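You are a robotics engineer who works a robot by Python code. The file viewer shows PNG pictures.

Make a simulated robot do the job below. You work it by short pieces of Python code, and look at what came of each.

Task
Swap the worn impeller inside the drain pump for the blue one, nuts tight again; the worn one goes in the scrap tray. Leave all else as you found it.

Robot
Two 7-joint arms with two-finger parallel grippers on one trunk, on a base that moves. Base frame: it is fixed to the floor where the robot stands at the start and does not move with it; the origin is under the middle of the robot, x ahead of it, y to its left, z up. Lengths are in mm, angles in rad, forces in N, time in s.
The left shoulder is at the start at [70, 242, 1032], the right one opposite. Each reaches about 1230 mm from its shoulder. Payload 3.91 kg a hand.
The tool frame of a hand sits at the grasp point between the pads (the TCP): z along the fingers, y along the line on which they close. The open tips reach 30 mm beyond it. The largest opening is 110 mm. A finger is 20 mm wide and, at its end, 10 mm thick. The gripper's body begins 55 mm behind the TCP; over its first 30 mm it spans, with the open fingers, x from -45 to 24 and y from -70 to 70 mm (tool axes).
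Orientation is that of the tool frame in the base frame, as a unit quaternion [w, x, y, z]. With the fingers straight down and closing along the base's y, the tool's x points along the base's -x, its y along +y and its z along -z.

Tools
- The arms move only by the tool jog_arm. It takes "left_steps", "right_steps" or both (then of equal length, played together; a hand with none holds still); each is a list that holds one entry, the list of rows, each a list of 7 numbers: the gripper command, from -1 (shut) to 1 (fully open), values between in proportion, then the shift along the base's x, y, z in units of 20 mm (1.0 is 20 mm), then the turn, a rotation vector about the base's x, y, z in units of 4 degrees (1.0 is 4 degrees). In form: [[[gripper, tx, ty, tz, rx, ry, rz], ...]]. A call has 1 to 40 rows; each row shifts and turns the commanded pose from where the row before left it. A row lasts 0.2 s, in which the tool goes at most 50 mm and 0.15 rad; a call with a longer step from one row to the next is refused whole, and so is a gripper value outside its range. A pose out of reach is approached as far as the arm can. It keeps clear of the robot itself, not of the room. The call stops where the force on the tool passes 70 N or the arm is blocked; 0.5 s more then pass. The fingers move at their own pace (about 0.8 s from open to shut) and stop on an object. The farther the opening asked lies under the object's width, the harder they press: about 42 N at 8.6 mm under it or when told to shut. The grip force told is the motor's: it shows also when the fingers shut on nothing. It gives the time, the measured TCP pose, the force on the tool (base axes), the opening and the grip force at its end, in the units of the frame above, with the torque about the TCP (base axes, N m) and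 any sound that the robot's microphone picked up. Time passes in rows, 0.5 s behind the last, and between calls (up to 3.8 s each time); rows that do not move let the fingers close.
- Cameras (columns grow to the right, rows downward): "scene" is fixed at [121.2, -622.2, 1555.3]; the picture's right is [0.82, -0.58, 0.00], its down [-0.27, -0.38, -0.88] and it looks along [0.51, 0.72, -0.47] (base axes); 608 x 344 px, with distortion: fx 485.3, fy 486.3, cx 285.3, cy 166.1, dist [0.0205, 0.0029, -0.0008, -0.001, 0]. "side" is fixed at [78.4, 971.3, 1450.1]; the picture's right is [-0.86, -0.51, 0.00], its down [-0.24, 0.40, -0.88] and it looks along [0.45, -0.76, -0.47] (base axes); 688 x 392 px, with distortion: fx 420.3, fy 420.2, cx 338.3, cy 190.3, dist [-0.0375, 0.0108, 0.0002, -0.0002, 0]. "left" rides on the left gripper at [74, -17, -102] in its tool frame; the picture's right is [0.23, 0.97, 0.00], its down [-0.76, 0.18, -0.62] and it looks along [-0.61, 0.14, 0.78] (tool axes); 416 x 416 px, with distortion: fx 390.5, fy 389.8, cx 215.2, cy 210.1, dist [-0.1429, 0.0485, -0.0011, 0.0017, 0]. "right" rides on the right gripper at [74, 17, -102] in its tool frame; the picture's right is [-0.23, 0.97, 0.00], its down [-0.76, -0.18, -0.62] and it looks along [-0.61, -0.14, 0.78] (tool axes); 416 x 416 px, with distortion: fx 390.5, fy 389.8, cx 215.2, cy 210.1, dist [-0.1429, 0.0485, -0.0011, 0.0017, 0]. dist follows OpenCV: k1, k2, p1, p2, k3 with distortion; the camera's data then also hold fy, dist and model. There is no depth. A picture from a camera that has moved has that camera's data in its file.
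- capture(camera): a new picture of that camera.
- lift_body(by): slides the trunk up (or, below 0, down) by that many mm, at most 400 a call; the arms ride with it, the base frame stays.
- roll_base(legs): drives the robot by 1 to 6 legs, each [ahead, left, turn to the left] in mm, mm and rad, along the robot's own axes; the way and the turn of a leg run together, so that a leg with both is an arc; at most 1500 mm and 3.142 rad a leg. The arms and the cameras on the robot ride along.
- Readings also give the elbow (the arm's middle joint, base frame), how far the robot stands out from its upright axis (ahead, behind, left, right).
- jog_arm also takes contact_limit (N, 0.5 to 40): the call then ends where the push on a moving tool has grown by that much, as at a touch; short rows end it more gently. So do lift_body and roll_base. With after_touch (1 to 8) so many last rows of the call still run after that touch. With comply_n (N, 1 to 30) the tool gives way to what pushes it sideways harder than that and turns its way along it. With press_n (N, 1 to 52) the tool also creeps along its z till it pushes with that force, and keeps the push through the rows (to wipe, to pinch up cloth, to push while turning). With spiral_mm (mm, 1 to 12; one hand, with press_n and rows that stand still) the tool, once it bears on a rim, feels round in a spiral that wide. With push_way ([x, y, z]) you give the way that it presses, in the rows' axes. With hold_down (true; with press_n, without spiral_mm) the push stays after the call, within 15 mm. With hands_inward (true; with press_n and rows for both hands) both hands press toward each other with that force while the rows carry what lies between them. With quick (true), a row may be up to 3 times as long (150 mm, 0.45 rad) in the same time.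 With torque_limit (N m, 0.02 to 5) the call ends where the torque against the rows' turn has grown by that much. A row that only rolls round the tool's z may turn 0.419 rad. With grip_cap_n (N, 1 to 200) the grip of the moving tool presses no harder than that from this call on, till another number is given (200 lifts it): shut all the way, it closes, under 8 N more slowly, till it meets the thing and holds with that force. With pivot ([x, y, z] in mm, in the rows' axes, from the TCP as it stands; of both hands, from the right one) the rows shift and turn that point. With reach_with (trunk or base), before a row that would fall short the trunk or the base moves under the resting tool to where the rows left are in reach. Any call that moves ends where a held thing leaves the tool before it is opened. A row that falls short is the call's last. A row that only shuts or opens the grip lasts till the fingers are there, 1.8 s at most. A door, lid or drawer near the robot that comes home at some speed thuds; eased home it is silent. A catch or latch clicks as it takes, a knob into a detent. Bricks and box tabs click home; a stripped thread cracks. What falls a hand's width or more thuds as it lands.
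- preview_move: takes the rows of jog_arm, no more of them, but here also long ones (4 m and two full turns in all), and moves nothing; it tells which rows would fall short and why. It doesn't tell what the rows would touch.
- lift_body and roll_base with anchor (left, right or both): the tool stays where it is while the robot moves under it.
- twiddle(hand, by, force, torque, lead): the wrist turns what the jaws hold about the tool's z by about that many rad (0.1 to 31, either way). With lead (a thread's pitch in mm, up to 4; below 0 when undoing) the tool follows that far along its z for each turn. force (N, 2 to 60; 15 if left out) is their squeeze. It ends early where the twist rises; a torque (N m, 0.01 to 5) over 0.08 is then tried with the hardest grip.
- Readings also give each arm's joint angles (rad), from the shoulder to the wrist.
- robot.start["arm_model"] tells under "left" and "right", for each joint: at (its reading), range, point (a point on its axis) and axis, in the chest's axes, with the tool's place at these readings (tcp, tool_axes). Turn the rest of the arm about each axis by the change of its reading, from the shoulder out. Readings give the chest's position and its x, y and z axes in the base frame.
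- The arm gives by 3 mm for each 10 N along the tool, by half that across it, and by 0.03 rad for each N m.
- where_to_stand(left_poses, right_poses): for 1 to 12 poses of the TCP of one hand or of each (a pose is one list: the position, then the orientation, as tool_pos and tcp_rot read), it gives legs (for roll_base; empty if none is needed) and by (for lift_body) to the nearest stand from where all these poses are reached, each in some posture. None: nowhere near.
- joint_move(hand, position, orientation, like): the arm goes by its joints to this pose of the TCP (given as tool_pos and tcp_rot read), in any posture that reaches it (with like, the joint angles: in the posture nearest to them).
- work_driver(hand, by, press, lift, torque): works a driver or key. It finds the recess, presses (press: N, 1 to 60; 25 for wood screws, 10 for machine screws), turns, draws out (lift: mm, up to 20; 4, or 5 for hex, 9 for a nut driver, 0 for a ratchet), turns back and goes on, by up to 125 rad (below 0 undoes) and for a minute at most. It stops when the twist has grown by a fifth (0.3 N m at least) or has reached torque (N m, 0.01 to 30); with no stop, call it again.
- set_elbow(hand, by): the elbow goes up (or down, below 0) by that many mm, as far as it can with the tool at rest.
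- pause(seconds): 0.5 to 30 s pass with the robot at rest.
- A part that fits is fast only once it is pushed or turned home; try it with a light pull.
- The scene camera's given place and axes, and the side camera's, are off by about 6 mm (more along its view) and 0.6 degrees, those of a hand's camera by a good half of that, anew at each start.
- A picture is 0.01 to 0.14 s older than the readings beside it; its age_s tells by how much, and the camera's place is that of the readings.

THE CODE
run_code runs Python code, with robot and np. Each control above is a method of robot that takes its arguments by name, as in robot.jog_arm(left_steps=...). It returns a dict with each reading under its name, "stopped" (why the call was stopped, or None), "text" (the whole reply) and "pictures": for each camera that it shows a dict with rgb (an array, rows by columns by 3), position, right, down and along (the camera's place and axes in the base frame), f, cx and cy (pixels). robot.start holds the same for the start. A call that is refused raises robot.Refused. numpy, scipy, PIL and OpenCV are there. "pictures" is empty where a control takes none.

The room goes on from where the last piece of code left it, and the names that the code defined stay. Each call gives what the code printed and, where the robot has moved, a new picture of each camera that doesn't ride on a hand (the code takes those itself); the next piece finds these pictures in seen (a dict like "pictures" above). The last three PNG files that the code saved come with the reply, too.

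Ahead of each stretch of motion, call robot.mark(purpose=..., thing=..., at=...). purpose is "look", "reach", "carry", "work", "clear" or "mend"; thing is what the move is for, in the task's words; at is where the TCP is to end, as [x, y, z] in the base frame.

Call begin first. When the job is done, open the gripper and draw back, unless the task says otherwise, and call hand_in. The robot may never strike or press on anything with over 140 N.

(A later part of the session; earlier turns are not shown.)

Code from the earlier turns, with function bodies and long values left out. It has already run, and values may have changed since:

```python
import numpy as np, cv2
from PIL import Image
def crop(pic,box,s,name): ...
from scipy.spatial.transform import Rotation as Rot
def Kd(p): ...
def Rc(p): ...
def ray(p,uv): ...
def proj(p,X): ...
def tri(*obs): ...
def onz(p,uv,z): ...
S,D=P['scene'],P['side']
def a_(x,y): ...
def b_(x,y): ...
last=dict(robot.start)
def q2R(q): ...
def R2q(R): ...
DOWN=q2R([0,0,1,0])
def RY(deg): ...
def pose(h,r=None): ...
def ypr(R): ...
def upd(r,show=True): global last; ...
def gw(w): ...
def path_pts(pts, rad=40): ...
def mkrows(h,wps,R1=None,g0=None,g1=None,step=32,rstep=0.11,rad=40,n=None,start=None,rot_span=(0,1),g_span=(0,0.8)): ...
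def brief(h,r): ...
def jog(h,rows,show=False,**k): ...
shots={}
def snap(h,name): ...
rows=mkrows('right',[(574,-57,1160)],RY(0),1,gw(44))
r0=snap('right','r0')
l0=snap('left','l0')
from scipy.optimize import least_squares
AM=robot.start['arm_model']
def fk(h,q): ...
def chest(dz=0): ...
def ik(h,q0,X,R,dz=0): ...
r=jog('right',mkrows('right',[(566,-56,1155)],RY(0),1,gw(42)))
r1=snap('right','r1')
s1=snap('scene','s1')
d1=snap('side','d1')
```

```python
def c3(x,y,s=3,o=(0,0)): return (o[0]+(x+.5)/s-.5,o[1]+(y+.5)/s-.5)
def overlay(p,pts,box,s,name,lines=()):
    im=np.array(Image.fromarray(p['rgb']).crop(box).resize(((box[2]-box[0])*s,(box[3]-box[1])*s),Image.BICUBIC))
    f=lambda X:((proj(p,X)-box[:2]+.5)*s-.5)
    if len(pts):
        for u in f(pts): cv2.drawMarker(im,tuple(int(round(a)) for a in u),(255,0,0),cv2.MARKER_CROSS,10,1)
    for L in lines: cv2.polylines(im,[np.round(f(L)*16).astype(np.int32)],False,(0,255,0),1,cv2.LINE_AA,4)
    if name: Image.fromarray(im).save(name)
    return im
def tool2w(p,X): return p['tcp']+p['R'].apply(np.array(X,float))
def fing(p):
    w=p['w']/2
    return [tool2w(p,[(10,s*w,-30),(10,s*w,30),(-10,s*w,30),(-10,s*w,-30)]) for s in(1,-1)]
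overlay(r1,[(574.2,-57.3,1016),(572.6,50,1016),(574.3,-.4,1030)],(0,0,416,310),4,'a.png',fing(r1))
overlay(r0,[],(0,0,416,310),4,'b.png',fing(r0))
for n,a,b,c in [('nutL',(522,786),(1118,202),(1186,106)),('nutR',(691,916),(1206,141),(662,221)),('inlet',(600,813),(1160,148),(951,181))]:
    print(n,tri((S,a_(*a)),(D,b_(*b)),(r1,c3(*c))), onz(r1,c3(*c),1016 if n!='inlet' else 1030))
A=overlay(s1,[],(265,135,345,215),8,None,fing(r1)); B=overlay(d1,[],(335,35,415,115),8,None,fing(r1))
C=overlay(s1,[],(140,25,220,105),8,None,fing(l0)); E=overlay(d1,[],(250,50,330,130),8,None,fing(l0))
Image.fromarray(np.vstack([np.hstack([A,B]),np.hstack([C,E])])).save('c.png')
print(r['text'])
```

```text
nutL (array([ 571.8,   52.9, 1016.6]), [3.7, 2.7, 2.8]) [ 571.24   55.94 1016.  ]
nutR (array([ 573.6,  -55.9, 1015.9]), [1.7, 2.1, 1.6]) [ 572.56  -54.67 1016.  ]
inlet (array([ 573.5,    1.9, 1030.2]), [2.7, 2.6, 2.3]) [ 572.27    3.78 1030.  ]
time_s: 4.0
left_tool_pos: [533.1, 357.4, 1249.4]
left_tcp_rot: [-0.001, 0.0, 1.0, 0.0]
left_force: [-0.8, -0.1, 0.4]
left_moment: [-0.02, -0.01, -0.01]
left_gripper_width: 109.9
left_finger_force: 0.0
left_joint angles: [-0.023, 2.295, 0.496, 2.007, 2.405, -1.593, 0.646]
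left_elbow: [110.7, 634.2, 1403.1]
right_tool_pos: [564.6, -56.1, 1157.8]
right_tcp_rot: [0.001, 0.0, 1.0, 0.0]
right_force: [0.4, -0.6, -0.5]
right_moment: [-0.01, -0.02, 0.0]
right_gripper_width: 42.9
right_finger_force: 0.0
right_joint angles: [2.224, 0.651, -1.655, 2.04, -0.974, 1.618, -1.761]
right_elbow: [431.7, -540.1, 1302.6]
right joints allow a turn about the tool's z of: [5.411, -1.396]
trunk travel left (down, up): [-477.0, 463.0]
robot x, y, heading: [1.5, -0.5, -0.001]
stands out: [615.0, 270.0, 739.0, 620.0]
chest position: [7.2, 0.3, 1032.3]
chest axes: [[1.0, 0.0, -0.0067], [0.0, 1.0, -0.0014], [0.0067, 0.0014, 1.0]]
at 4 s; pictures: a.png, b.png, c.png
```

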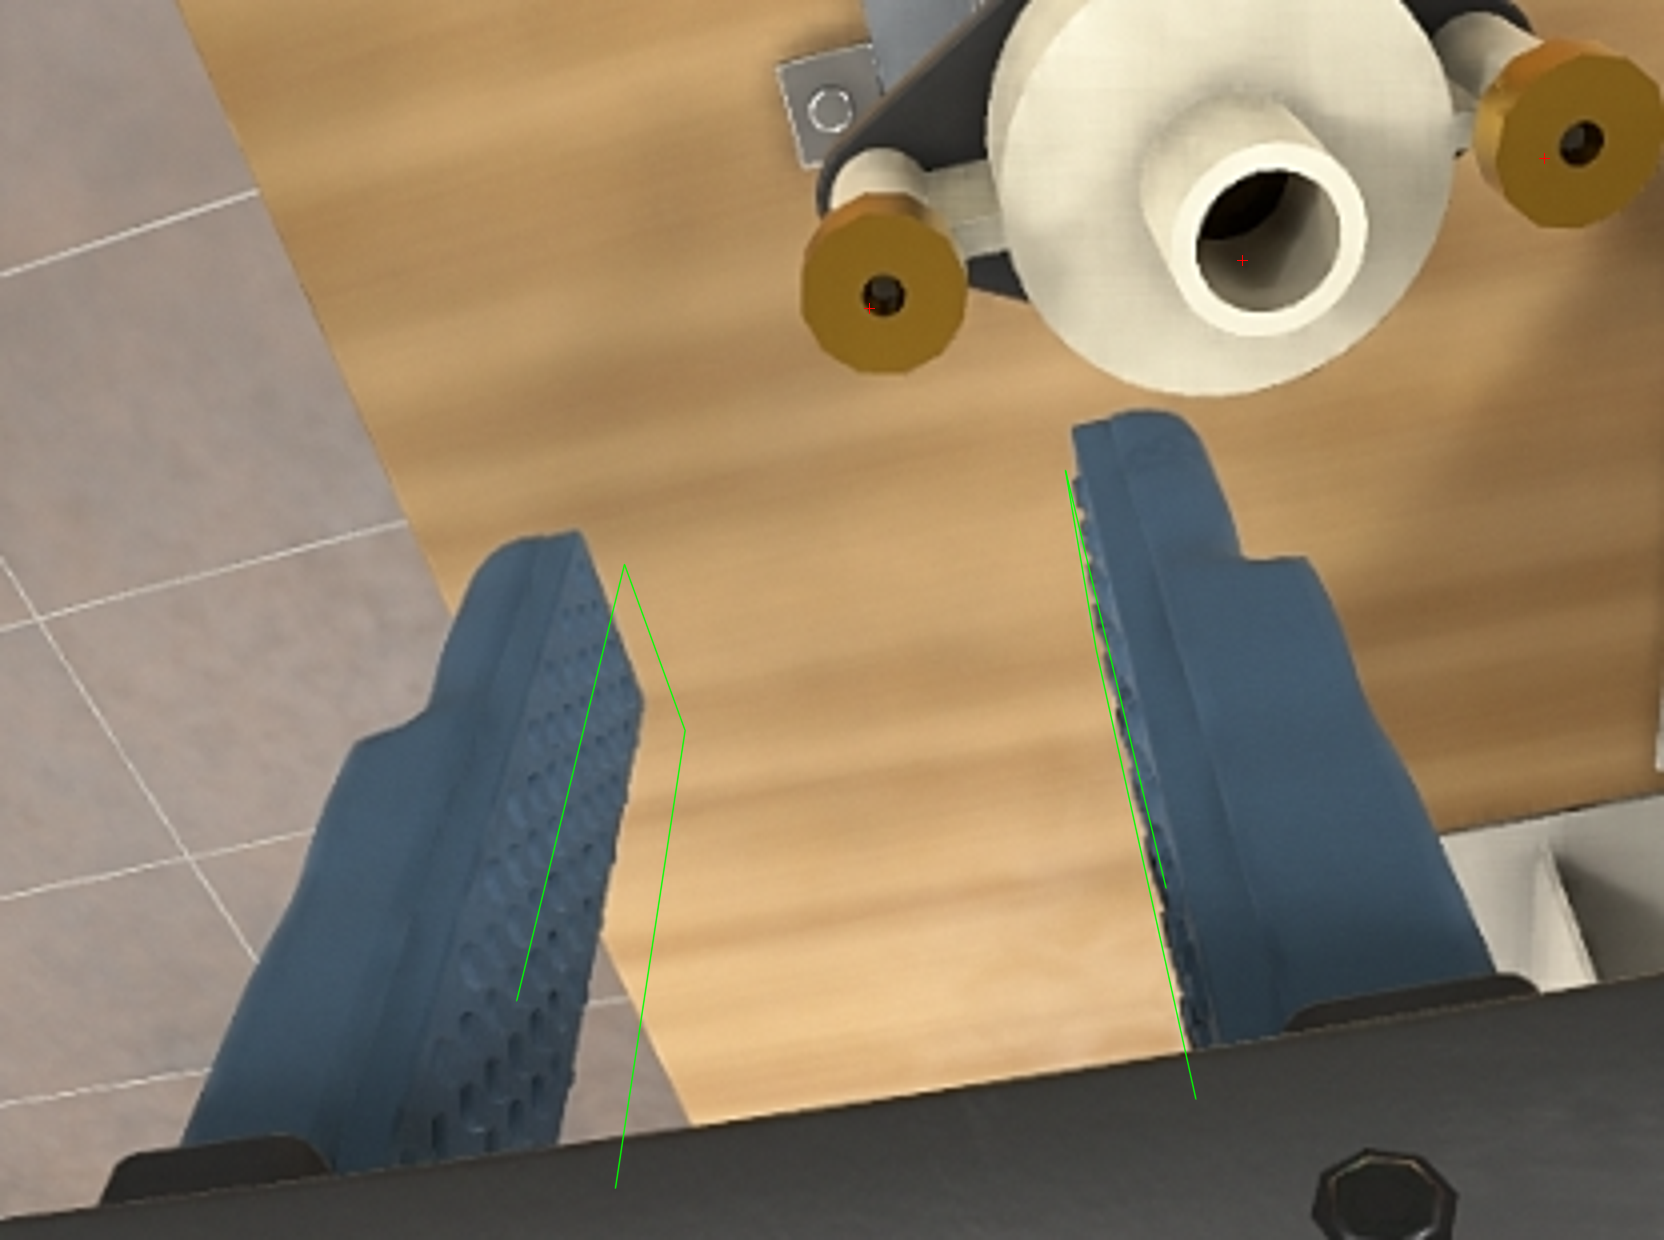

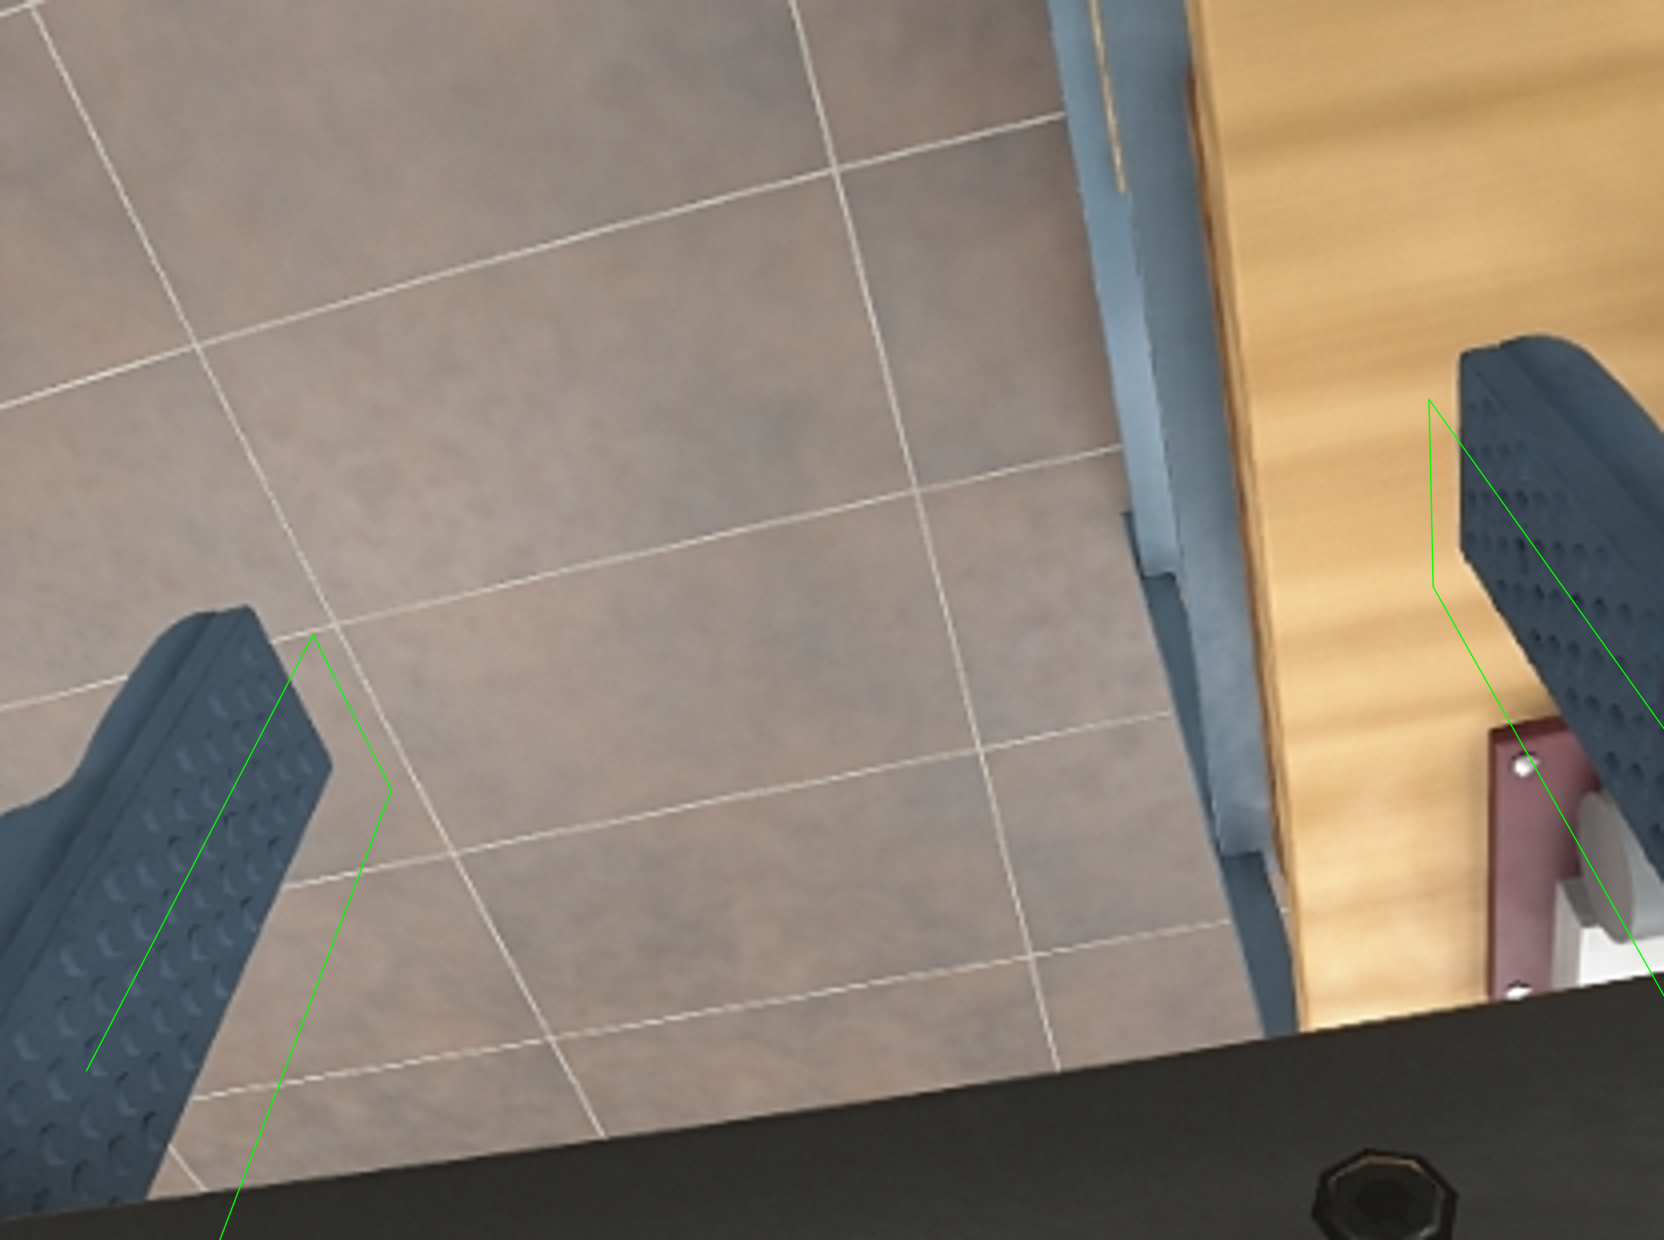

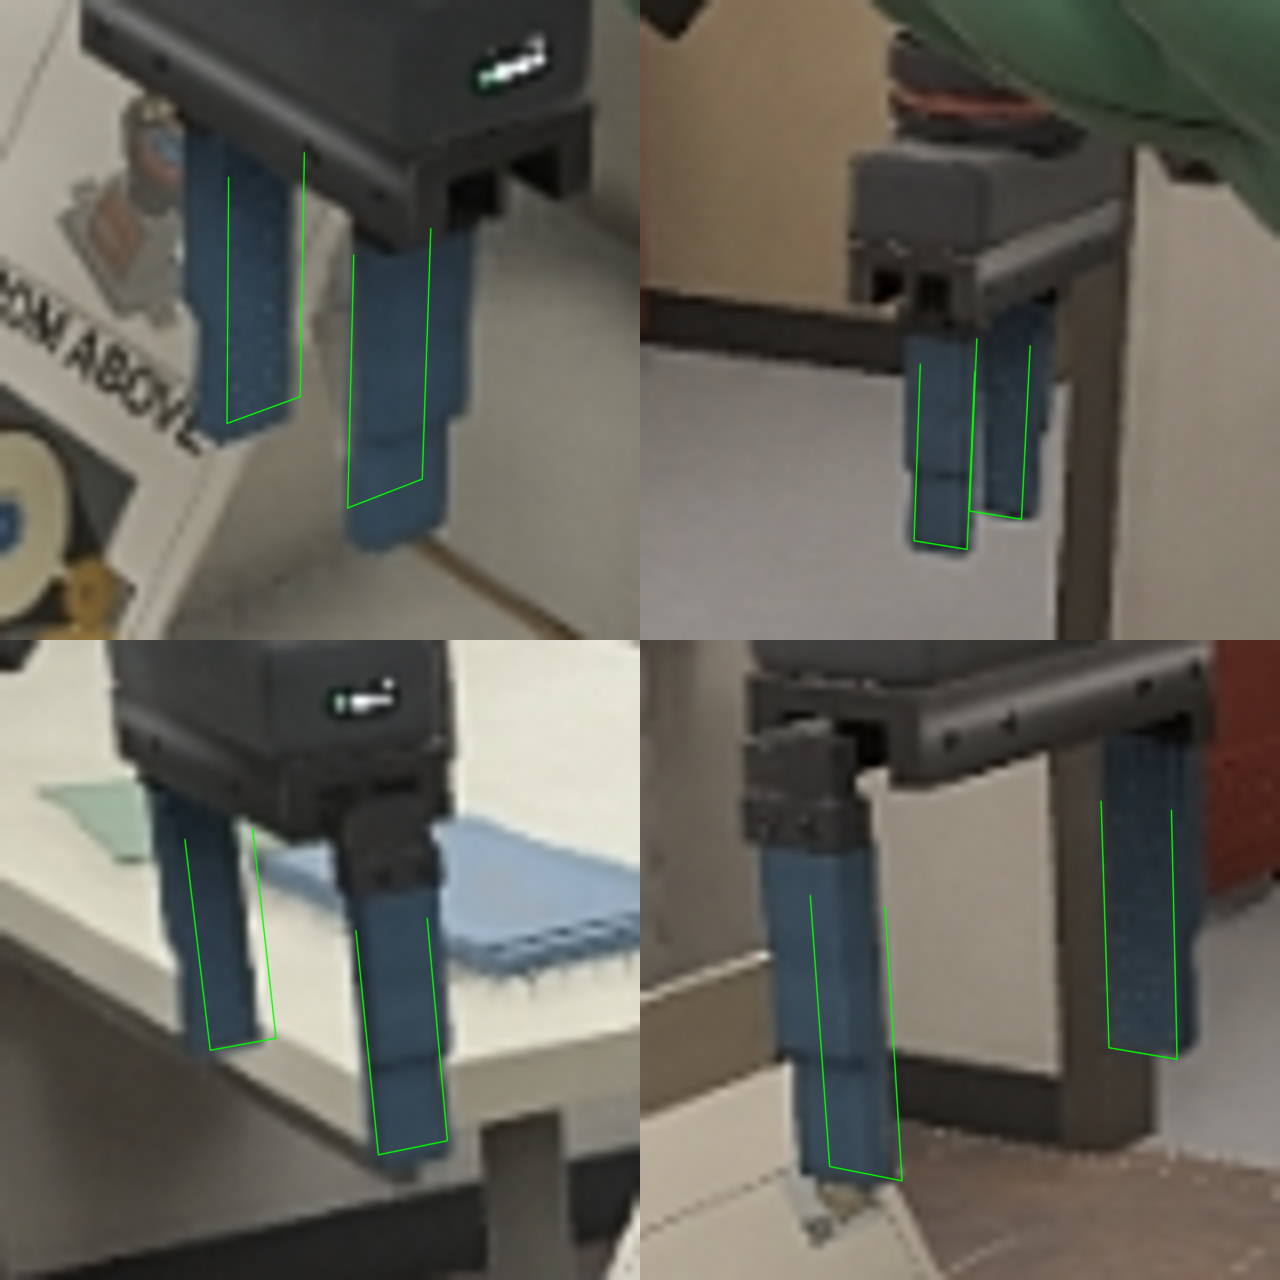

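```python
S['cam']='scene'; D['cam']='side'
OBS=[]   # (pic, name or world point, uv, sigma)
def ob(p,X,uv,sg=0.5): OBS.append((p,X,np.array(uv,float),sg))
for n,a,b,c in [('nutL',(522,786),(1118,202),(1186,106)),('nutR',(691,916),(1206,141),(662,221)),('inlet',(600,813),(1160,148),(951,182))]:
    ob(S,n,a_(*a));ob(D,n,b_(*b));ob(r1,n,c3(*c),0.7)
ob(S,'imp',a_(104,838));ob(D,'imp',b_(1047,627))
ob(S,'bnl',a_(435,1090));ob(D,'bnl',b_(1180,446));ob(S,'bnr',a_(589,1245));ob(D,'bnr',b_(1263,368))
ob(S,'cTL',a_(292,77),1);ob(D,'cTL',b_(20,235),1);ob(S,'cBL',a_(92,562),1);ob(D,'cBL',b_(410,914),1)
def tip(p,sx,sy): return ('tip',p,sx,sy)
for p,sx,sy,uv in [(r1,1,-1,(581,530)),(r1,-1,-1,(644,702)),(r1,1,1,(1072,428)),(r0,1,-1,(250,603)),(r0,-1,-1,(333,766)),(r0,1,1,(1460,353)),(r0,-1,1,(1461,552))]:
    ob(p,tip(p,sx,sy),c3(*uv,4),0.5)
ob(s1,tip(r1,1,1),c3(220,443,8,(265,135)),0.7); ob(s1,tip(r1,-1,1),c3(290,416,8,(265,135)),0.7)
ob(s1,tip(l0,-1,1),c3(262,1043-640,8,(140,25)),1)
ob(d1,tip(l0,-1,-1),c3(1113-640,1050-640,8,(250,50)),1); ob(d1,tip(l0,1,1),c3(893-640,1176-640,8,(250,50)),1)
CAMS=['scene','side','right','left']; CAL={c:np.zeros(6) for c in CAMS}
def corr(p,cal=None):
    d=(cal or CAL)[p['cam']]; R=Rc(p); R2=R@Rot.from_rotvec(d[3:]).as_matrix()
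    return {**p,'position':np.array(p['position'])+R@d[:3],'right':R2[:,0],'down':R2[:,1],'along':R2[:,2]}
PT={}
def BA(verbose=True):
    global CAL,PT,FG
    names=sorted({o[1] for o in OBS if isinstance(o[1],str)})
    X0=[PT[n] if n in PT else tri(*[(o[0],o[2]) for o in OBS if isinstance(o[1],str) and o[1]==n])[0] for n in names]
    x0=np.r_[np.concatenate([CAL[c] for c in CAMS]),0,0,0,np.concatenate(X0)]
    sg=np.r_[[5,5,10,.008,.008,.008]*2,[3,3,6,.005,.005,.005]*2,0.3,0.4,0.5]
    def f(x):
        cal={c:x[6*i:6*i+6] for i,c in enumerate(CAMS)}; fg=x[24:27]; pts=dict(zip(names,x[27:].reshape(-1,3))); cc={}
        res=[]
        for p,X,uv,s in OBS:
            if id(p) not in cc: cc[id(p)]=corr(p,cal)
            if isinstance(X,str): W=pts[X]
            else: W=tool2w(X[1],(X[2]*(10+fg[0]),X[3]*(X[1]['w']/2+fg[1]),30+fg[2]))
            res.append((proj(cc[id(p)],W)[0]-uv)/s)
        return np.r_[np.concatenate(res),x[:27]/sg]
    s=least_squares(f,x0,x_scale=np.r_[sg,np.ones(3*len(names))]); x=s.x
    sd=np.sqrt(np.diag(np.linalg.inv(s.jac.T@s.jac)))
    CAL={c:x[6*i:6*i+6] for i,c in enumerate(CAMS)}; FG=x[24:27]; PT=dict(zip(names,x[27:].reshape(-1,3)))
    if verbose:
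        for i,c in enumerate(CAMS): print(c,CAL[c][:3],np.degrees(CAL[c][3:]))
        print('finger',FG)
        for n,e in zip(names,sd[27:].reshape(-1,3)): print(n,PT[n],e)
        rr=s.fun[:2*len(OBS)].reshape(-1,2); print('rms',np.sqrt((rr**2).mean()),'worst',[(OBS[i][0]['cam'],OBS[i][1] if isinstance(OBS[i][1],str) else 'tip',rr[i].round(1).tolist()) for i in np.argsort(-np.linalg.norm(rr,axis=1))[:4]])
BA()
```

```text
scene [-0.11 -1.97  8.95] [ 0.15  0.1  -0.13]
side [2.85 0.33 1.9 ] [ 0.03 -0.22 -0.08]
right [ 1.39  1.51 10.29] [-0.03  0.23 -0.4 ]
left [-0.  0. -0.] [ 0.  0. -0.]
finger [-0.32  0.75 -0.03]
bnl [532.13  54.98 883.1 ] [1.44 1.73 2.35]
bnr [532.71 -53.66 883.6 ] [1.48 1.67 2.58]
cBL [614.33 551.86 886.07] [3.04 3.45 3.45]
cTL [ 761.67  553.53 1145.34] [3.39 3.36 2.55]
imp [488.98 271.81 902.94] [1.54 2.13 2.1 ]
inlet [ 576.53    1.97 1032.4 ] [0.84 0.64 1.75]
nutL [ 575.11   52.2  1018.23] [0.84 0.94 1.75]
nutR [ 577.16  -54.14 1018.44] [0.87 0.54 1.8 ]
rms 0.28385792908160484 worst [('right', 'tip', [-1.0, -0.5]), ('right', 'tip', [0.4, 0.8]), ('side', 'tip', [0.6, 0.4]), ('side', 'nutR', [-0.6, -0.2])]
at 4 s; pictures: none, as the robot has not moved
```

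```python
r=jog('right',mkrows('right',[(577,-54,1100),(577,-54,1062)],RY(-90),gw(42),gw(42),rstep=0.14))
r2=snap('right','r2'); s2=snap('scene','s2'); d2=snap('side','d2')
overlay(corr(r2),[PT['nutR']],(0,0,416,310),4,'a.png',fing(r2))
```

```text
t 7.5 stopped None | right [ 577.3  -54.4 1060.4] [-90.16   0.49   0.16] F [1.3, 0.4, -1.7] M [-0.02, 0.0, 0.01] w 42.9 gf 0.1
   > right joints allow a turn about the tool's z of: [3.665, -2.967]
at 7 s; pictures: scene, side, a.png
```

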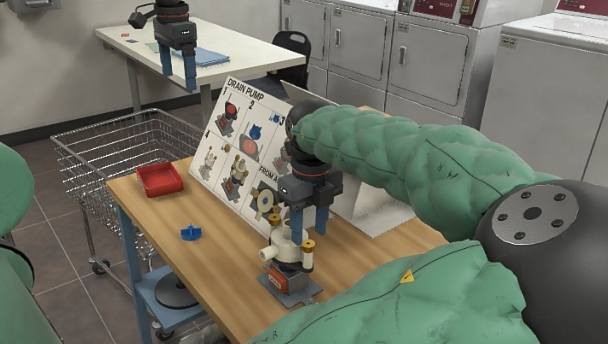

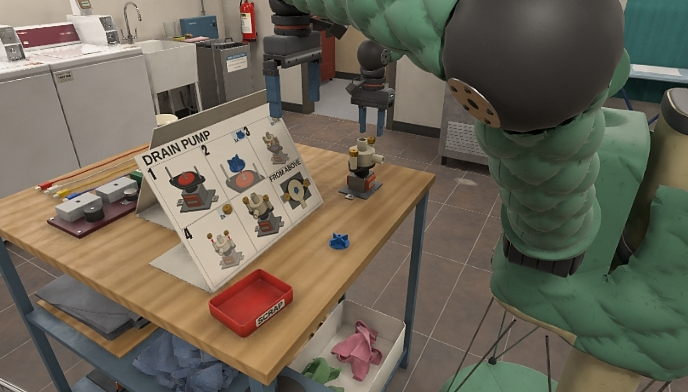

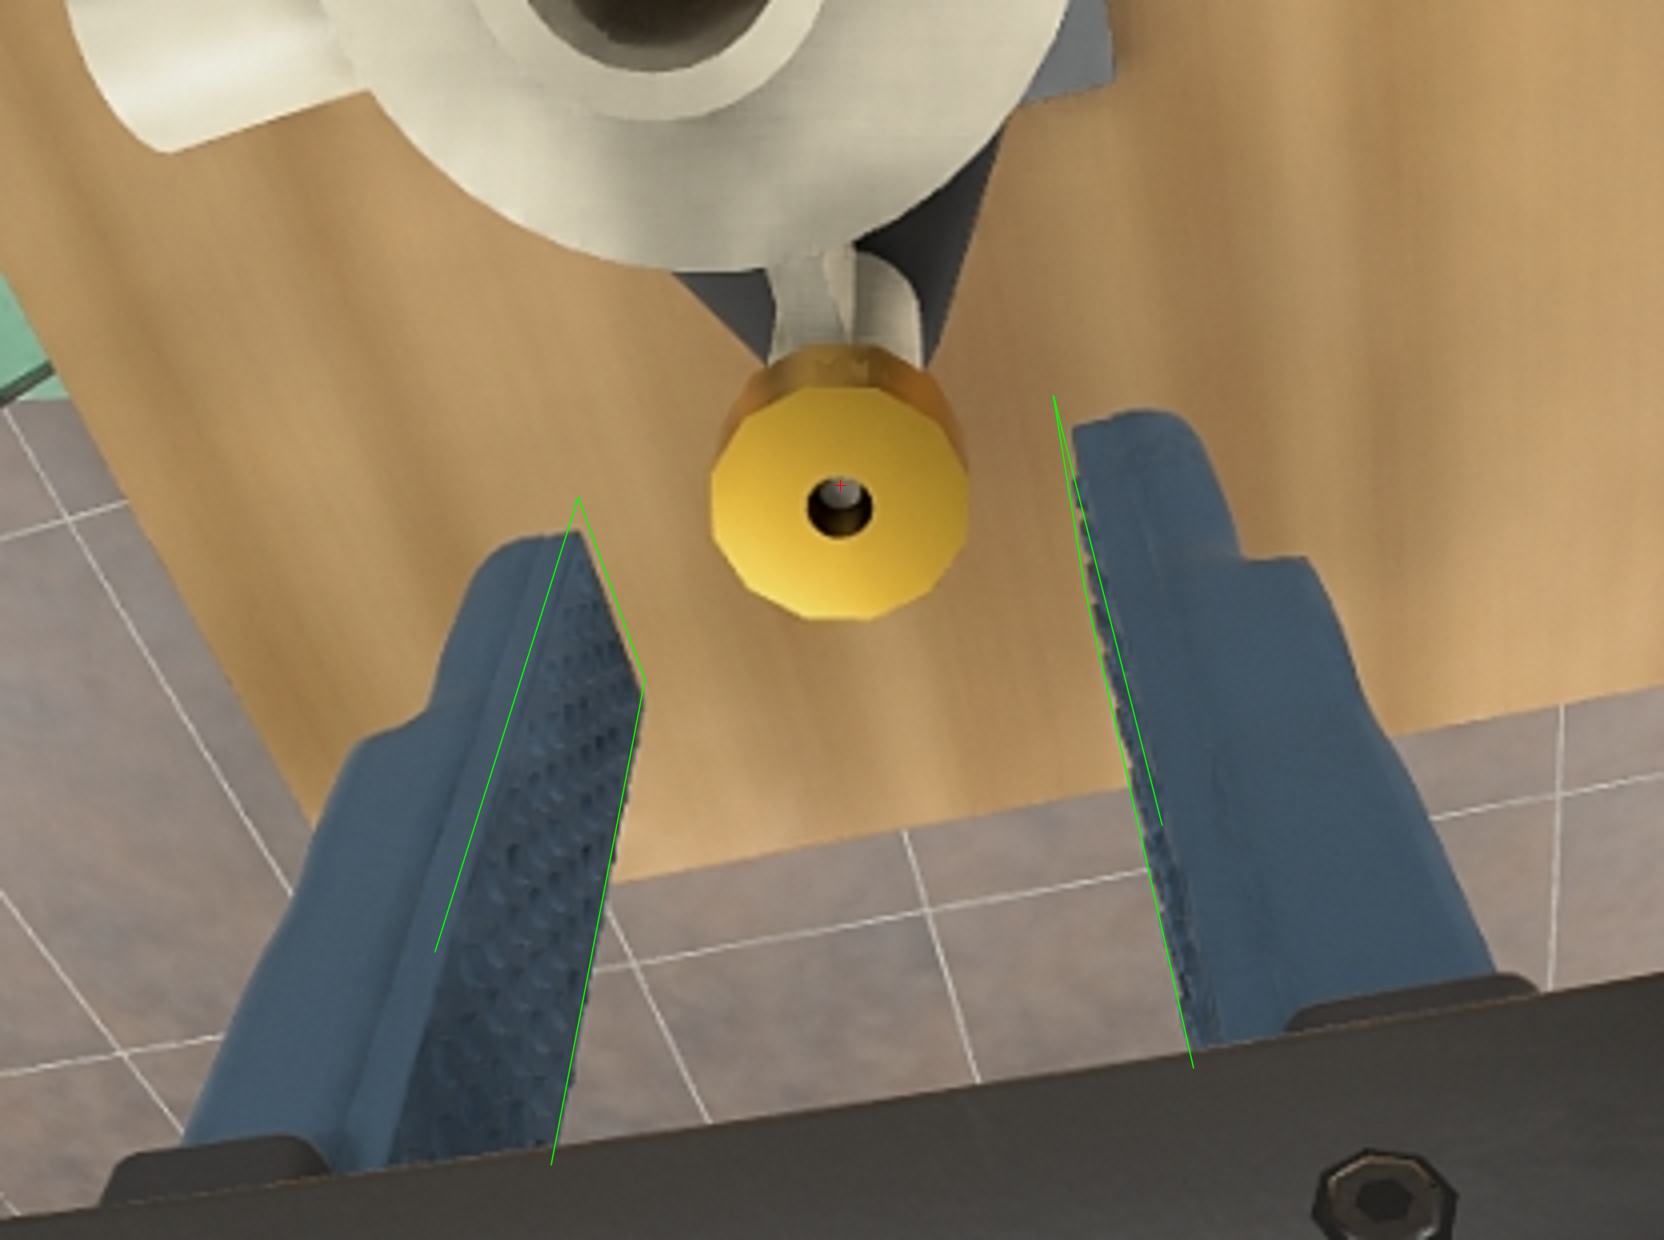

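```python
for n in ('r0','r1','r2','l0'):
    p=shots[n]; print(n,p['tcp'],p['position'],p['R'].inv().apply(p['position']-p['tcp']),np.degrees(Rot.from_matrix(p['R'].inv().as_matrix()@Rc(p)).as_rotvec()), p['age_s'])
x=robot.capture(camera='right'); print(x['text'],x['taken'],x['pictures']['right']['position'])
x=robot.capture(camera='left'); print(x['pictures']['left']['position'],pose('left')[0])
print(r['text'])
```

```text
r0 [ 749.4 -289.1 1248.8] [ 674.6 -271.8 1352.4] [  74.8   17.3 -103.6] [-27.3  -34.53  98.76] 0.029
r1 [ 564.6  -56.1 1157.8] [ 489.4  -38.8 1261.3] [  74.99   17.3  -103.65] [-27.43 -34.52  98.83] 0.033
r2 [ 577.3  -54.4 1060.4] [ 595.6   18.1 1164.9] [  72.85   17.21 -104.45] [-27.63 -34.5   98.84] 0.029
l0 [ 531.8  356.2 1249.4] [ 460.3  339.8 1352.1] [  71.5   -16.19 -102.73] [-32.4  -25.82  73.79] 0.034
taken  [ 595.6   18.1 1164.9]
[ 460.5  340.3 1352. ] [ 533.3  357.  1249.8]
time_s: 7.5
left_tool_pos: [533.3, 357.0, 1249.8]
left_tcp_rot: [-0.001, 0.0, 1.0, 0.001]
left_force: [1.1, -0.5, 0.4]
left_moment: [0.0, -0.01, 0.0]
left_gripper_width: 109.9
left_finger_force: 0.0
left_joint angles: [-0.023, 2.297, 0.497, 2.005, 2.405, -1.593, 0.646]
left_elbow: [112.1, 637.6, 1400.3]
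right_tool_pos: [577.3, -54.4, 1060.4]
right_tcp_rot: [-0.004, 0.708, 0.706, -0.002]
right_force: [1.3, 0.4, -1.7]
right_moment: [-0.02, 0.0, 0.01]
right_gripper_width: 42.9
right_finger_force: 0.1
right_joint angles: [2.361, 0.6, -1.995, 2.11, -0.979, 1.33, -0.271]
right_elbow: [408.9, -523.8, 1352.2]
right joints allow a turn about the tool's z of: [3.665, -2.967]
trunk travel left (down, up): [-477.0, 463.0]
robot x, y, heading: [1.5, -0.5, -0.001]
stands out: [635.0, 270.0, 738.0, 609.0]
chest position: [6.2, 1.2, 1031.8]
chest axes: [[1.0, 0.0, -0.0067], [0.0, 1.0, -0.0015], [0.0067, 0.0015, 1.0]]
at 7 s; pictures: none, as the robot has not moved
```

```python
l1=snap('left','l1')
g0=cv2.cvtColor(l0['rgb'],cv2.COLOR_RGB2GRAY); g1=cv2.cvtColor(l1['rgb'],cv2.COLOR_RGB2GRAY)
m=np.zeros_like(g0); m[70:240,100:320]=255
c0=cv2.goodFeaturesToTrack(g0,60,0.05,6,mask=m); c1,st,_=cv2.calcOpticalFlowPyrLK(g0,g1,c0,None)
print('flow',np.median((c1-c0)[:,0],axis=0))
X=onz(l0,(200,150),1000); print('pred by camera pose',proj(l1,X)-proj(l0,X))
def viaTCP(p,ref): 
    Rm=ref['R'].inv().as_matrix()@Rc(ref); t=ref['R'].inv().apply(ref['position']-ref['tcp']); R=p['R'].as_matrix()@Rm
    return {**p,'position':p['tcp']+p['R'].apply(t),'right':R[:,0],'down':R[:,1],'along':R[:,2]}
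print('pred by tcp',proj(viaTCP(l1,l0),X)-proj(l0,X))
with np.printoptions(precision=4):
    for p in (l0,l1,r0,r1,r2): print(p['right'],p['down'],p['along'])
```

```text
flow [-0.31  0.27]
pred by camera pose [[-0.26  0.25]]
pred by tcp [[-0.56 -1.05]]
[-0.2265  0.974   0.0007] [0.7622 0.1768 0.6227] [ 0.6063  0.1415 -0.7825]
[-0.2264  0.974   0.0002] [0.7629 0.1771 0.6218] [ 0.6055  0.1409 -0.7832]
[ 0.2275  0.9738 -0.0012] [ 0.7624 -0.1774  0.6224] [ 0.6059 -0.1425 -0.7828]
[0.2283 0.9736 0.0013] [ 0.7602 -0.179   0.6246] [ 0.6084 -0.1416 -0.7809]
[ 0.973  -0.2308 -0.0054] [-0.1771 -0.7613  0.6238] [-0.1481 -0.606  -0.7816]
at 7 s; pictures: none, as the robot has not moved
```

```python
MS={'left':[],'right':[]}
def addm(p):
    key=tuple(p['tcp'])
    if any(k==key for k,_,_ in MS[p['cam']]): return
    MS[p['cam']].append((key,p['R'].inv().apply(p['position']-p['tcp']),Rot.from_matrix(p['R'].inv().as_matrix()@Rc(p))))
for p in (r0,r1,r2,l0,l1): addm(p)
MOUNT={}
def setmount():
    for h,sg in (('left',-1),('right',1)):
        T=np.array([t for _,t,_ in MS[h]]+[[74,17*sg,-102]]*2)
        MOUNT[h]=(T.mean(0),Rot.concatenate([R for _,_,R in MS[h]]).mean())
setmount(); print(MOUNT['right'][0],MOUNT['left'][0])
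def tp(p):
    t,Rm=MOUNT[p['cam']]; R=Rot.from_matrix(Rc(p))*Rm.inv(); return np.array(p['position'])-R.apply(t),R
def tool2w(p,X): t,R=tp(p); return t+R.apply(np.array(X,float))
def w2tool(p,X): t,R=tp(p); return R.inv().apply(np.array(X,float)-t)
def snap(h,name=None):
    p=robot.capture(camera=h)['pictures'][h]; p['cam']=h
    if h in('left','right'):
        p['tcp'],p['R']=np.array(last[h+'_tool_pos'],float),q2R(last[h+'_tcp_rot']); p['w']=last[h+'_gripper_width']; addm(p)
    if name: shots[name]=p
    return p
def pose(h,r=None): return tp(snap(h))
ob(r2,'nutR',c3(840,508,4),0.3)
BA()
print(pose('right')[0],ypr(pose('right')[1]))
V=[(806,388),(872,387),(933,420),(968,475),(968,536),(933,590),(873,619),(808,620),(749,592),(712,540),(711,478),(746,423)]
W=np.array([onz(corr(r2),c3(*v,4),PT['nutR'][2]) for v in V]); c=W.mean(0); print(c,np.linalg.norm(W-c,axis=1),np.degrees(np.arctan2(*(W-c)[:,1::-1].T))%30)
def circ(c,r,z=None,n=48,ph=0):
    a=np.radians(ph)+np.linspace(0,2*np.pi,n+1); return np.c_[c[0]+r*np.cos(a),c[1]+r*np.sin(a),np.full(n+1,c[2] if z is None else z)]
rn=np.linalg.norm(W-c,axis=1).mean(); ph=np.median(np.degrees(np.arctan2(*(W-c)[:,1::-1].T))%30)
zt=PT['nutR'][2]
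L=[circ(PT['nutR'],rn,n=12,ph=ph),circ(PT['nutR'],rn,zt-12,n=12,ph=ph),circ(PT['nutL'],rn),circ(PT['nutL'],rn,zt-12),circ(PT['inlet'],14),circ(PT['inlet'],36,zt-12)]
overlay(corr(r2),[],(80,0,300,180),6,'a.png',L+fing(r2))
overlay(corr(r1),[],(190,0,416,120),6,'b.png',L)
A=overlay(corr(S),[],(250,205,325,285),10,None,L);B=overlay(corr(D),[],(330,120,405,200),10,None,L)
Image.fromarray(np.hstack([A,B])).save('c.png')
```

```text
[  74.13   17.16 -103.14] [  73.13  -16.67 -102.2 ]
scene [-1.34 -2.35  8.68] [ 0.14  0.18 -0.12]
side [ 0.19  0.81 -0.44] [ 0.1  -0.05 -0.14]
right [1.93 0.32 9.52] [-0.32 -0.04 -0.5 ]
left [-0. -0. -0.] [-0.  0. -0.]
finger [-0.31  0.72 -0.04]
bnl [531.64  54.31 884.03] [1.35 1.66 1.93]
bnr [531.94 -54.43 884.82] [1.36 1.62 2.06]
cBL [614.91 552.11 885.93] [2.99 3.36 3.33]
cTL [ 762.67  554.1  1145.42] [3.33 3.32 2.54]
imp [488.97 271.54 903.36] [1.51 2.04 1.87]
inlet [ 575.83    1.22 1033.39] [0.66 0.55 1.45]
nutL [ 574.53   51.14 1019.11] [0.67 0.77 1.47]
nutR [ 576.7   -55.18 1019.82] [0.17 0.38 0.97]
rms 0.33687481068965097 worst [('right', 'nutR', [-1.0, 0.8]), ('right', 'tip', [0.8, 0.7]), ('right', 'tip', [-0.6, -0.3]), ('side', 'tip', [-0.5, -0.4])]
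[ 577.56  -55.89 1061.81] [-90.17   0.37   0.05]
[ 576.7   -55.25 1019.82] [12.77 12.89 12.79 12.85 12.92 12.98 12.9  13.07 13.16 13.12 12.79 12.5 ] [0.78 3.19 3.43 3.44 3.9  2.83 1.79 2.2  2.45 2.43 2.41 1.53]
at 7 s; pictures: a.png, b.png, c.png
```

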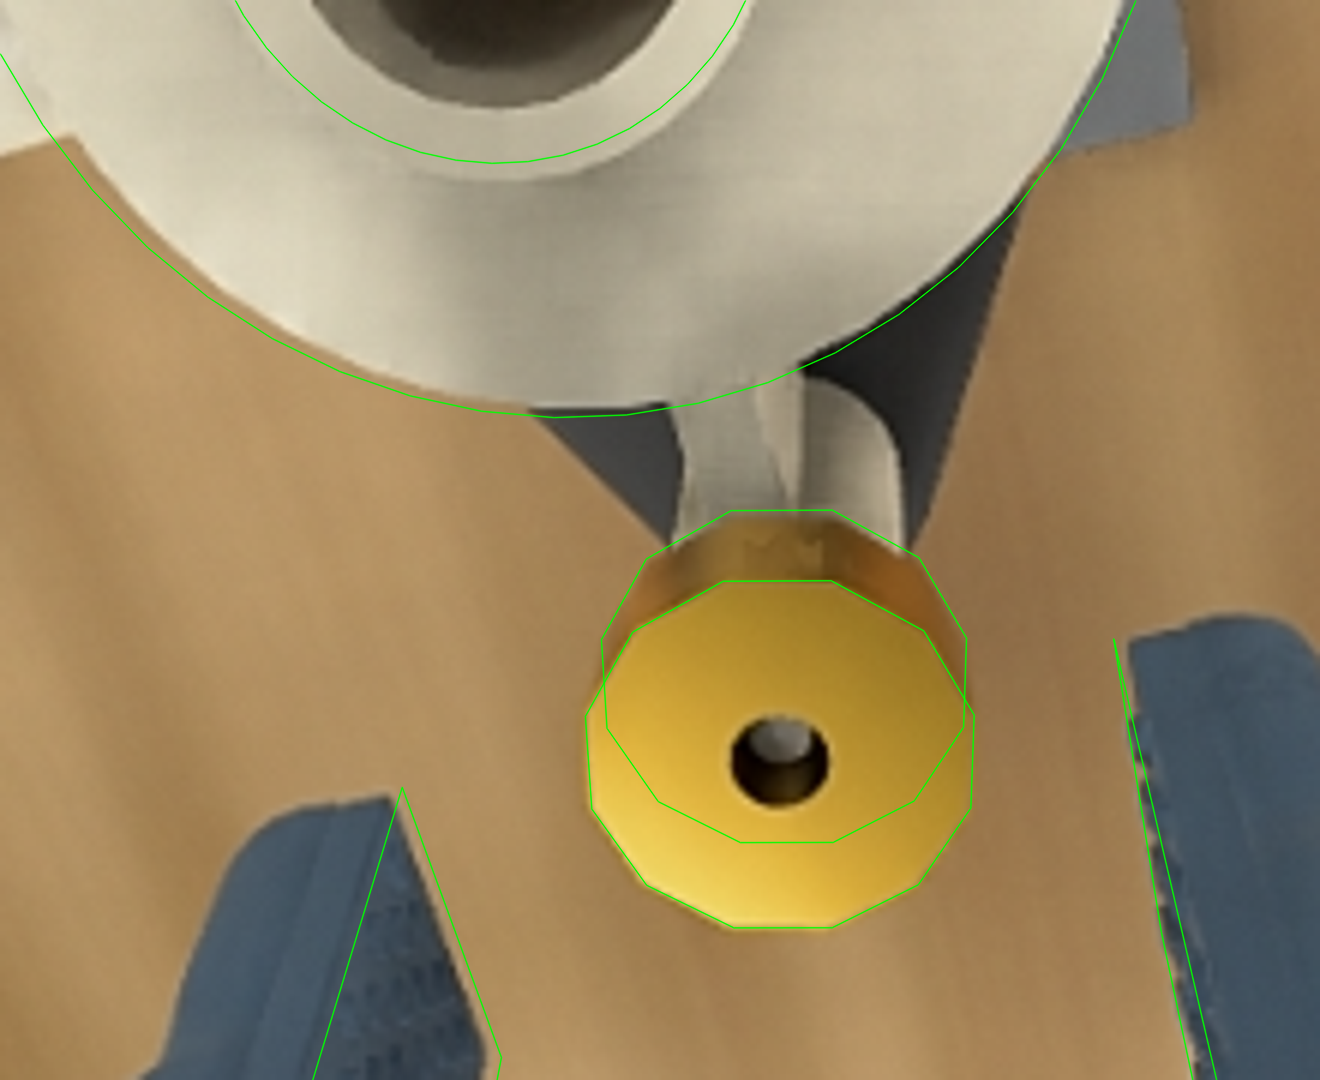

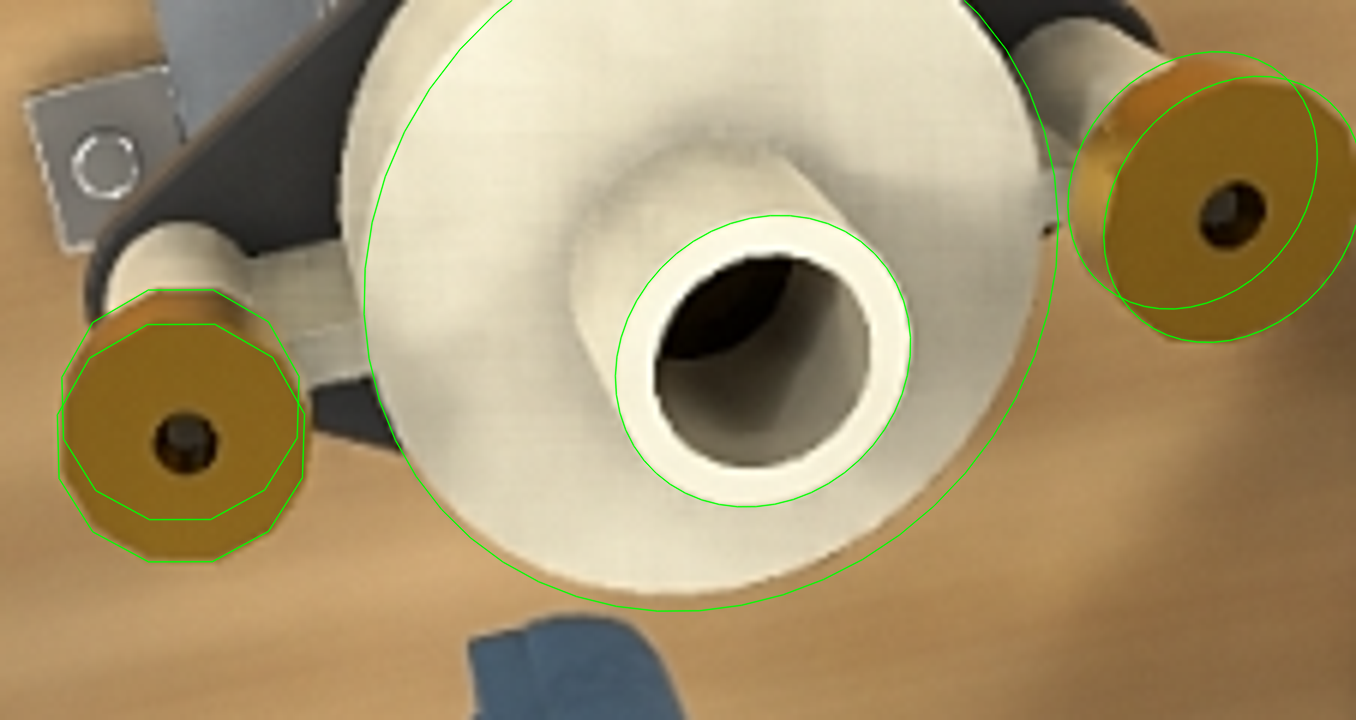

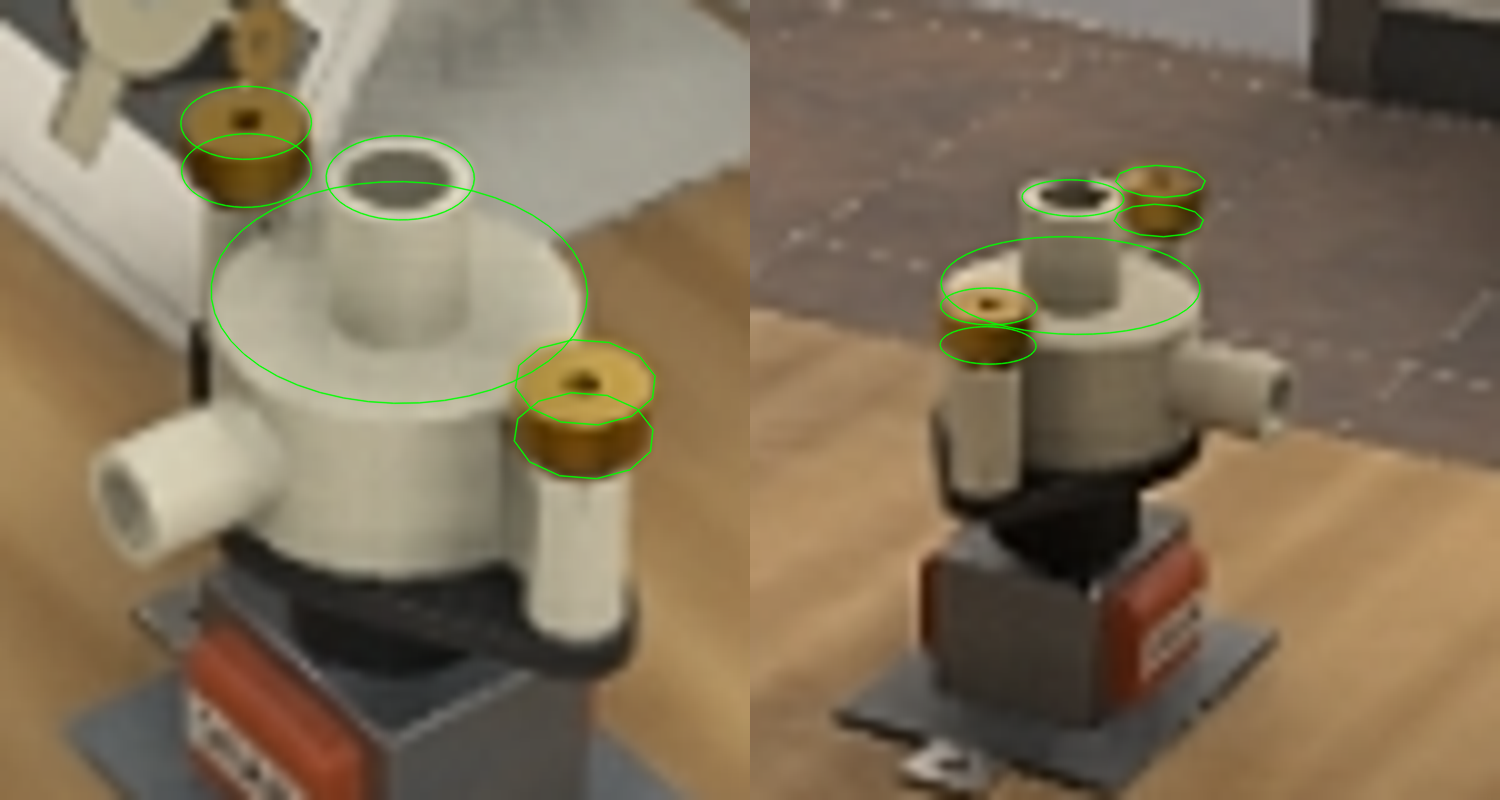

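```python
from scipy.ndimage import map_coordinates, gaussian_filter
def edgefit(p,c,r,z=None,ang=(0,360),search=4,fixr=False,n=72,it=2,sign=0):
    # fit a level circle to picture edges; returns centre, radius, rms, count
    q=corr(p); c=np.array(c,float).copy()
    if z is not None: c[2]=z
    I=p['rgb'].astype(float); H,Wd=I.shape[:2]
    for k in range(it):
        a=np.radians(np.linspace(*ang,n,endpoint=False)); dirs=np.c_[np.cos(a),np.sin(a),0*a]
        u=proj(q,c+r*dirs); nn=proj(q,c+(r+.1)*dirs)-u; nn/=np.linalg.norm(nn,axis=1)[:,None]
        ts=np.arange(-search,search+.01,0.1) if k==0 else np.arange(-1.5,1.51,0.1); E=[]
        for ui,ni in zip(u,nn):
            if not(3<ui[0]<Wd-4 and 3<ui[1]<H-4): continue
            sm=lambda t:np.array([map_coordinates(I[...,ch],[ui[1]+ni[1]*t,ui[0]+ni[0]*t],order=1,mode='nearest') for ch in range(3)])
            d=sm(ts+.7)-sm(ts-.7); g=np.linalg.norm(d,axis=0) if sign==0 else sign*d.sum(0)
            j=g.argmax()
            if g[j]>12 and 0<j<len(ts)-1: E.append(onz(q,ui+ni*ts[j],c[2]))
        E=np.array(E)
        s=least_squares(lambda x:np.r_[np.linalg.norm(E[:,:2]-x[:2],axis=1)-(r if fixr else x[2]),1e-3*(x[2]-r)],[c[0],c[1],r],loss='cauchy',f_scale=0.25)
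        c[:2]=s.x[:2]; r=r if fixr else s.x[2]
    return c,round(float(r),2),round(float(np.median(abs(s.fun))),2),len(E)
print(edgefit(r1,PT['inlet'],10,sign=1), edgefit(r2,PT['inlet'],10,fixr=True,sign=1,search=6),edgefit(r2,PT['inlet']+[0,-1,0],14,fixr=True,search=3))
for n in('nutR','nutL'): print(n,edgefit(r1,PT[n],3.1,search=2,sign=1))
print(edgefit(r2,PT['nutR'],3.1,search=2,sign=1))
def reob(p,n,c,sg):
    OBS[:]=[o for o in OBS if not(o[0] is p and isinstance(o[1],str) and o[1]==n)]; ob(p,n,proj(corr(p),c)[0],sg)
ri=edgefit(r1,PT['inlet'],10,sign=1)
reob(r1,'inlet',ri[0],.3); reob(r2,'inlet',edgefit(r2,PT['inlet'],ri[1],fixr=True,sign=1,search=6)[0],.7)
for n in('nutR','nutL'): reob(r1,n,edgefit(r1,PT[n],3.1,search=2,sign=1)[0],.3)
reob(r2,'nutR',edgefit(r2,PT['nutR'],3.1,search=2,sign=1)[0],.3)
BA()
T=PT['nutR']+[0,0,19.5]
r=jog('right',mkrows('right',[T],RY(-102.5),gw(42),gw(36),n=5))
r3=snap('right','r3')
overlay(corr(r3),[PT['nutR']],(60,40,360,290),4,'a.png',fing(r3))
```

```text
(array([ 575.69,    1.22, 1033.39]), 10.27, 0.06, 72) (array([ 575.61,   -0.13, 1033.39]), 10.0, 0.05, 22) (array([ 575.77,    0.36, 1033.39]), 14.0, 0.03, 18)
nutR (array([ 576.58,  -54.62, 1019.82]), 3.26, 0.06, 72)
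nutL (array([ 574.8 ,   51.04, 1019.11]), 3.28, 0.06, 72)
(array([ 576.67,  -55.16, 1019.82]), 3.24, 0.04, 72)
scene [-1.72 -2.19  9.33] [ 0.16  0.21 -0.15]
side [-0.09  1.04  0.39] [ 0.14 -0.03 -0.13]
right [ 2.43 -0.1   9.17] [-0.5  -0.24 -0.54]
left [ 0. -0.  0.] [-0. -0.  0.]
finger [-0.28  0.81 -0.04]
bnl [531.83  53.95 884.46] [1.32 1.64 1.81]
bnr [532.09 -54.72 885.34] [1.33 1.6  1.93]
cBL [615.2  551.45 886.11] [2.96 3.33 3.29]
cTL [ 762.71  553.58 1145.5 ] [3.3  3.3  2.53]
imp [489.27 271.04 903.61] [1.49 2.01 1.8 ]
inlet [ 575.77    0.63 1033.94] [0.22 0.25 0.91]
nutL [ 574.91   50.49 1019.44] [0.52 0.6  1.39]
nutR [ 576.68  -55.03 1020.07] [0.16 0.31 0.87]
rms 0.40136303213980173 worst [('right', 'inlet', [-1.0, -1.1]), ('right', 'inlet', [-1.0, 0.7]), ('right', 'tip', [0.9, -0.6]), ('right', 'tip', [0.8, 0.8])]
t 8.8 stopped None | right [ 576.98  -53.27 1038.62] [-102.39   -0.14    0.31] F [-0.4, 0.2, -0.2] M [0.02, -0.01, 0.04] w 37.2 gf 0.0
   > right joints allow a turn about the tool's z of: [3.491, -3.142]
at 9 s; pictures: scene, side, a.png
```

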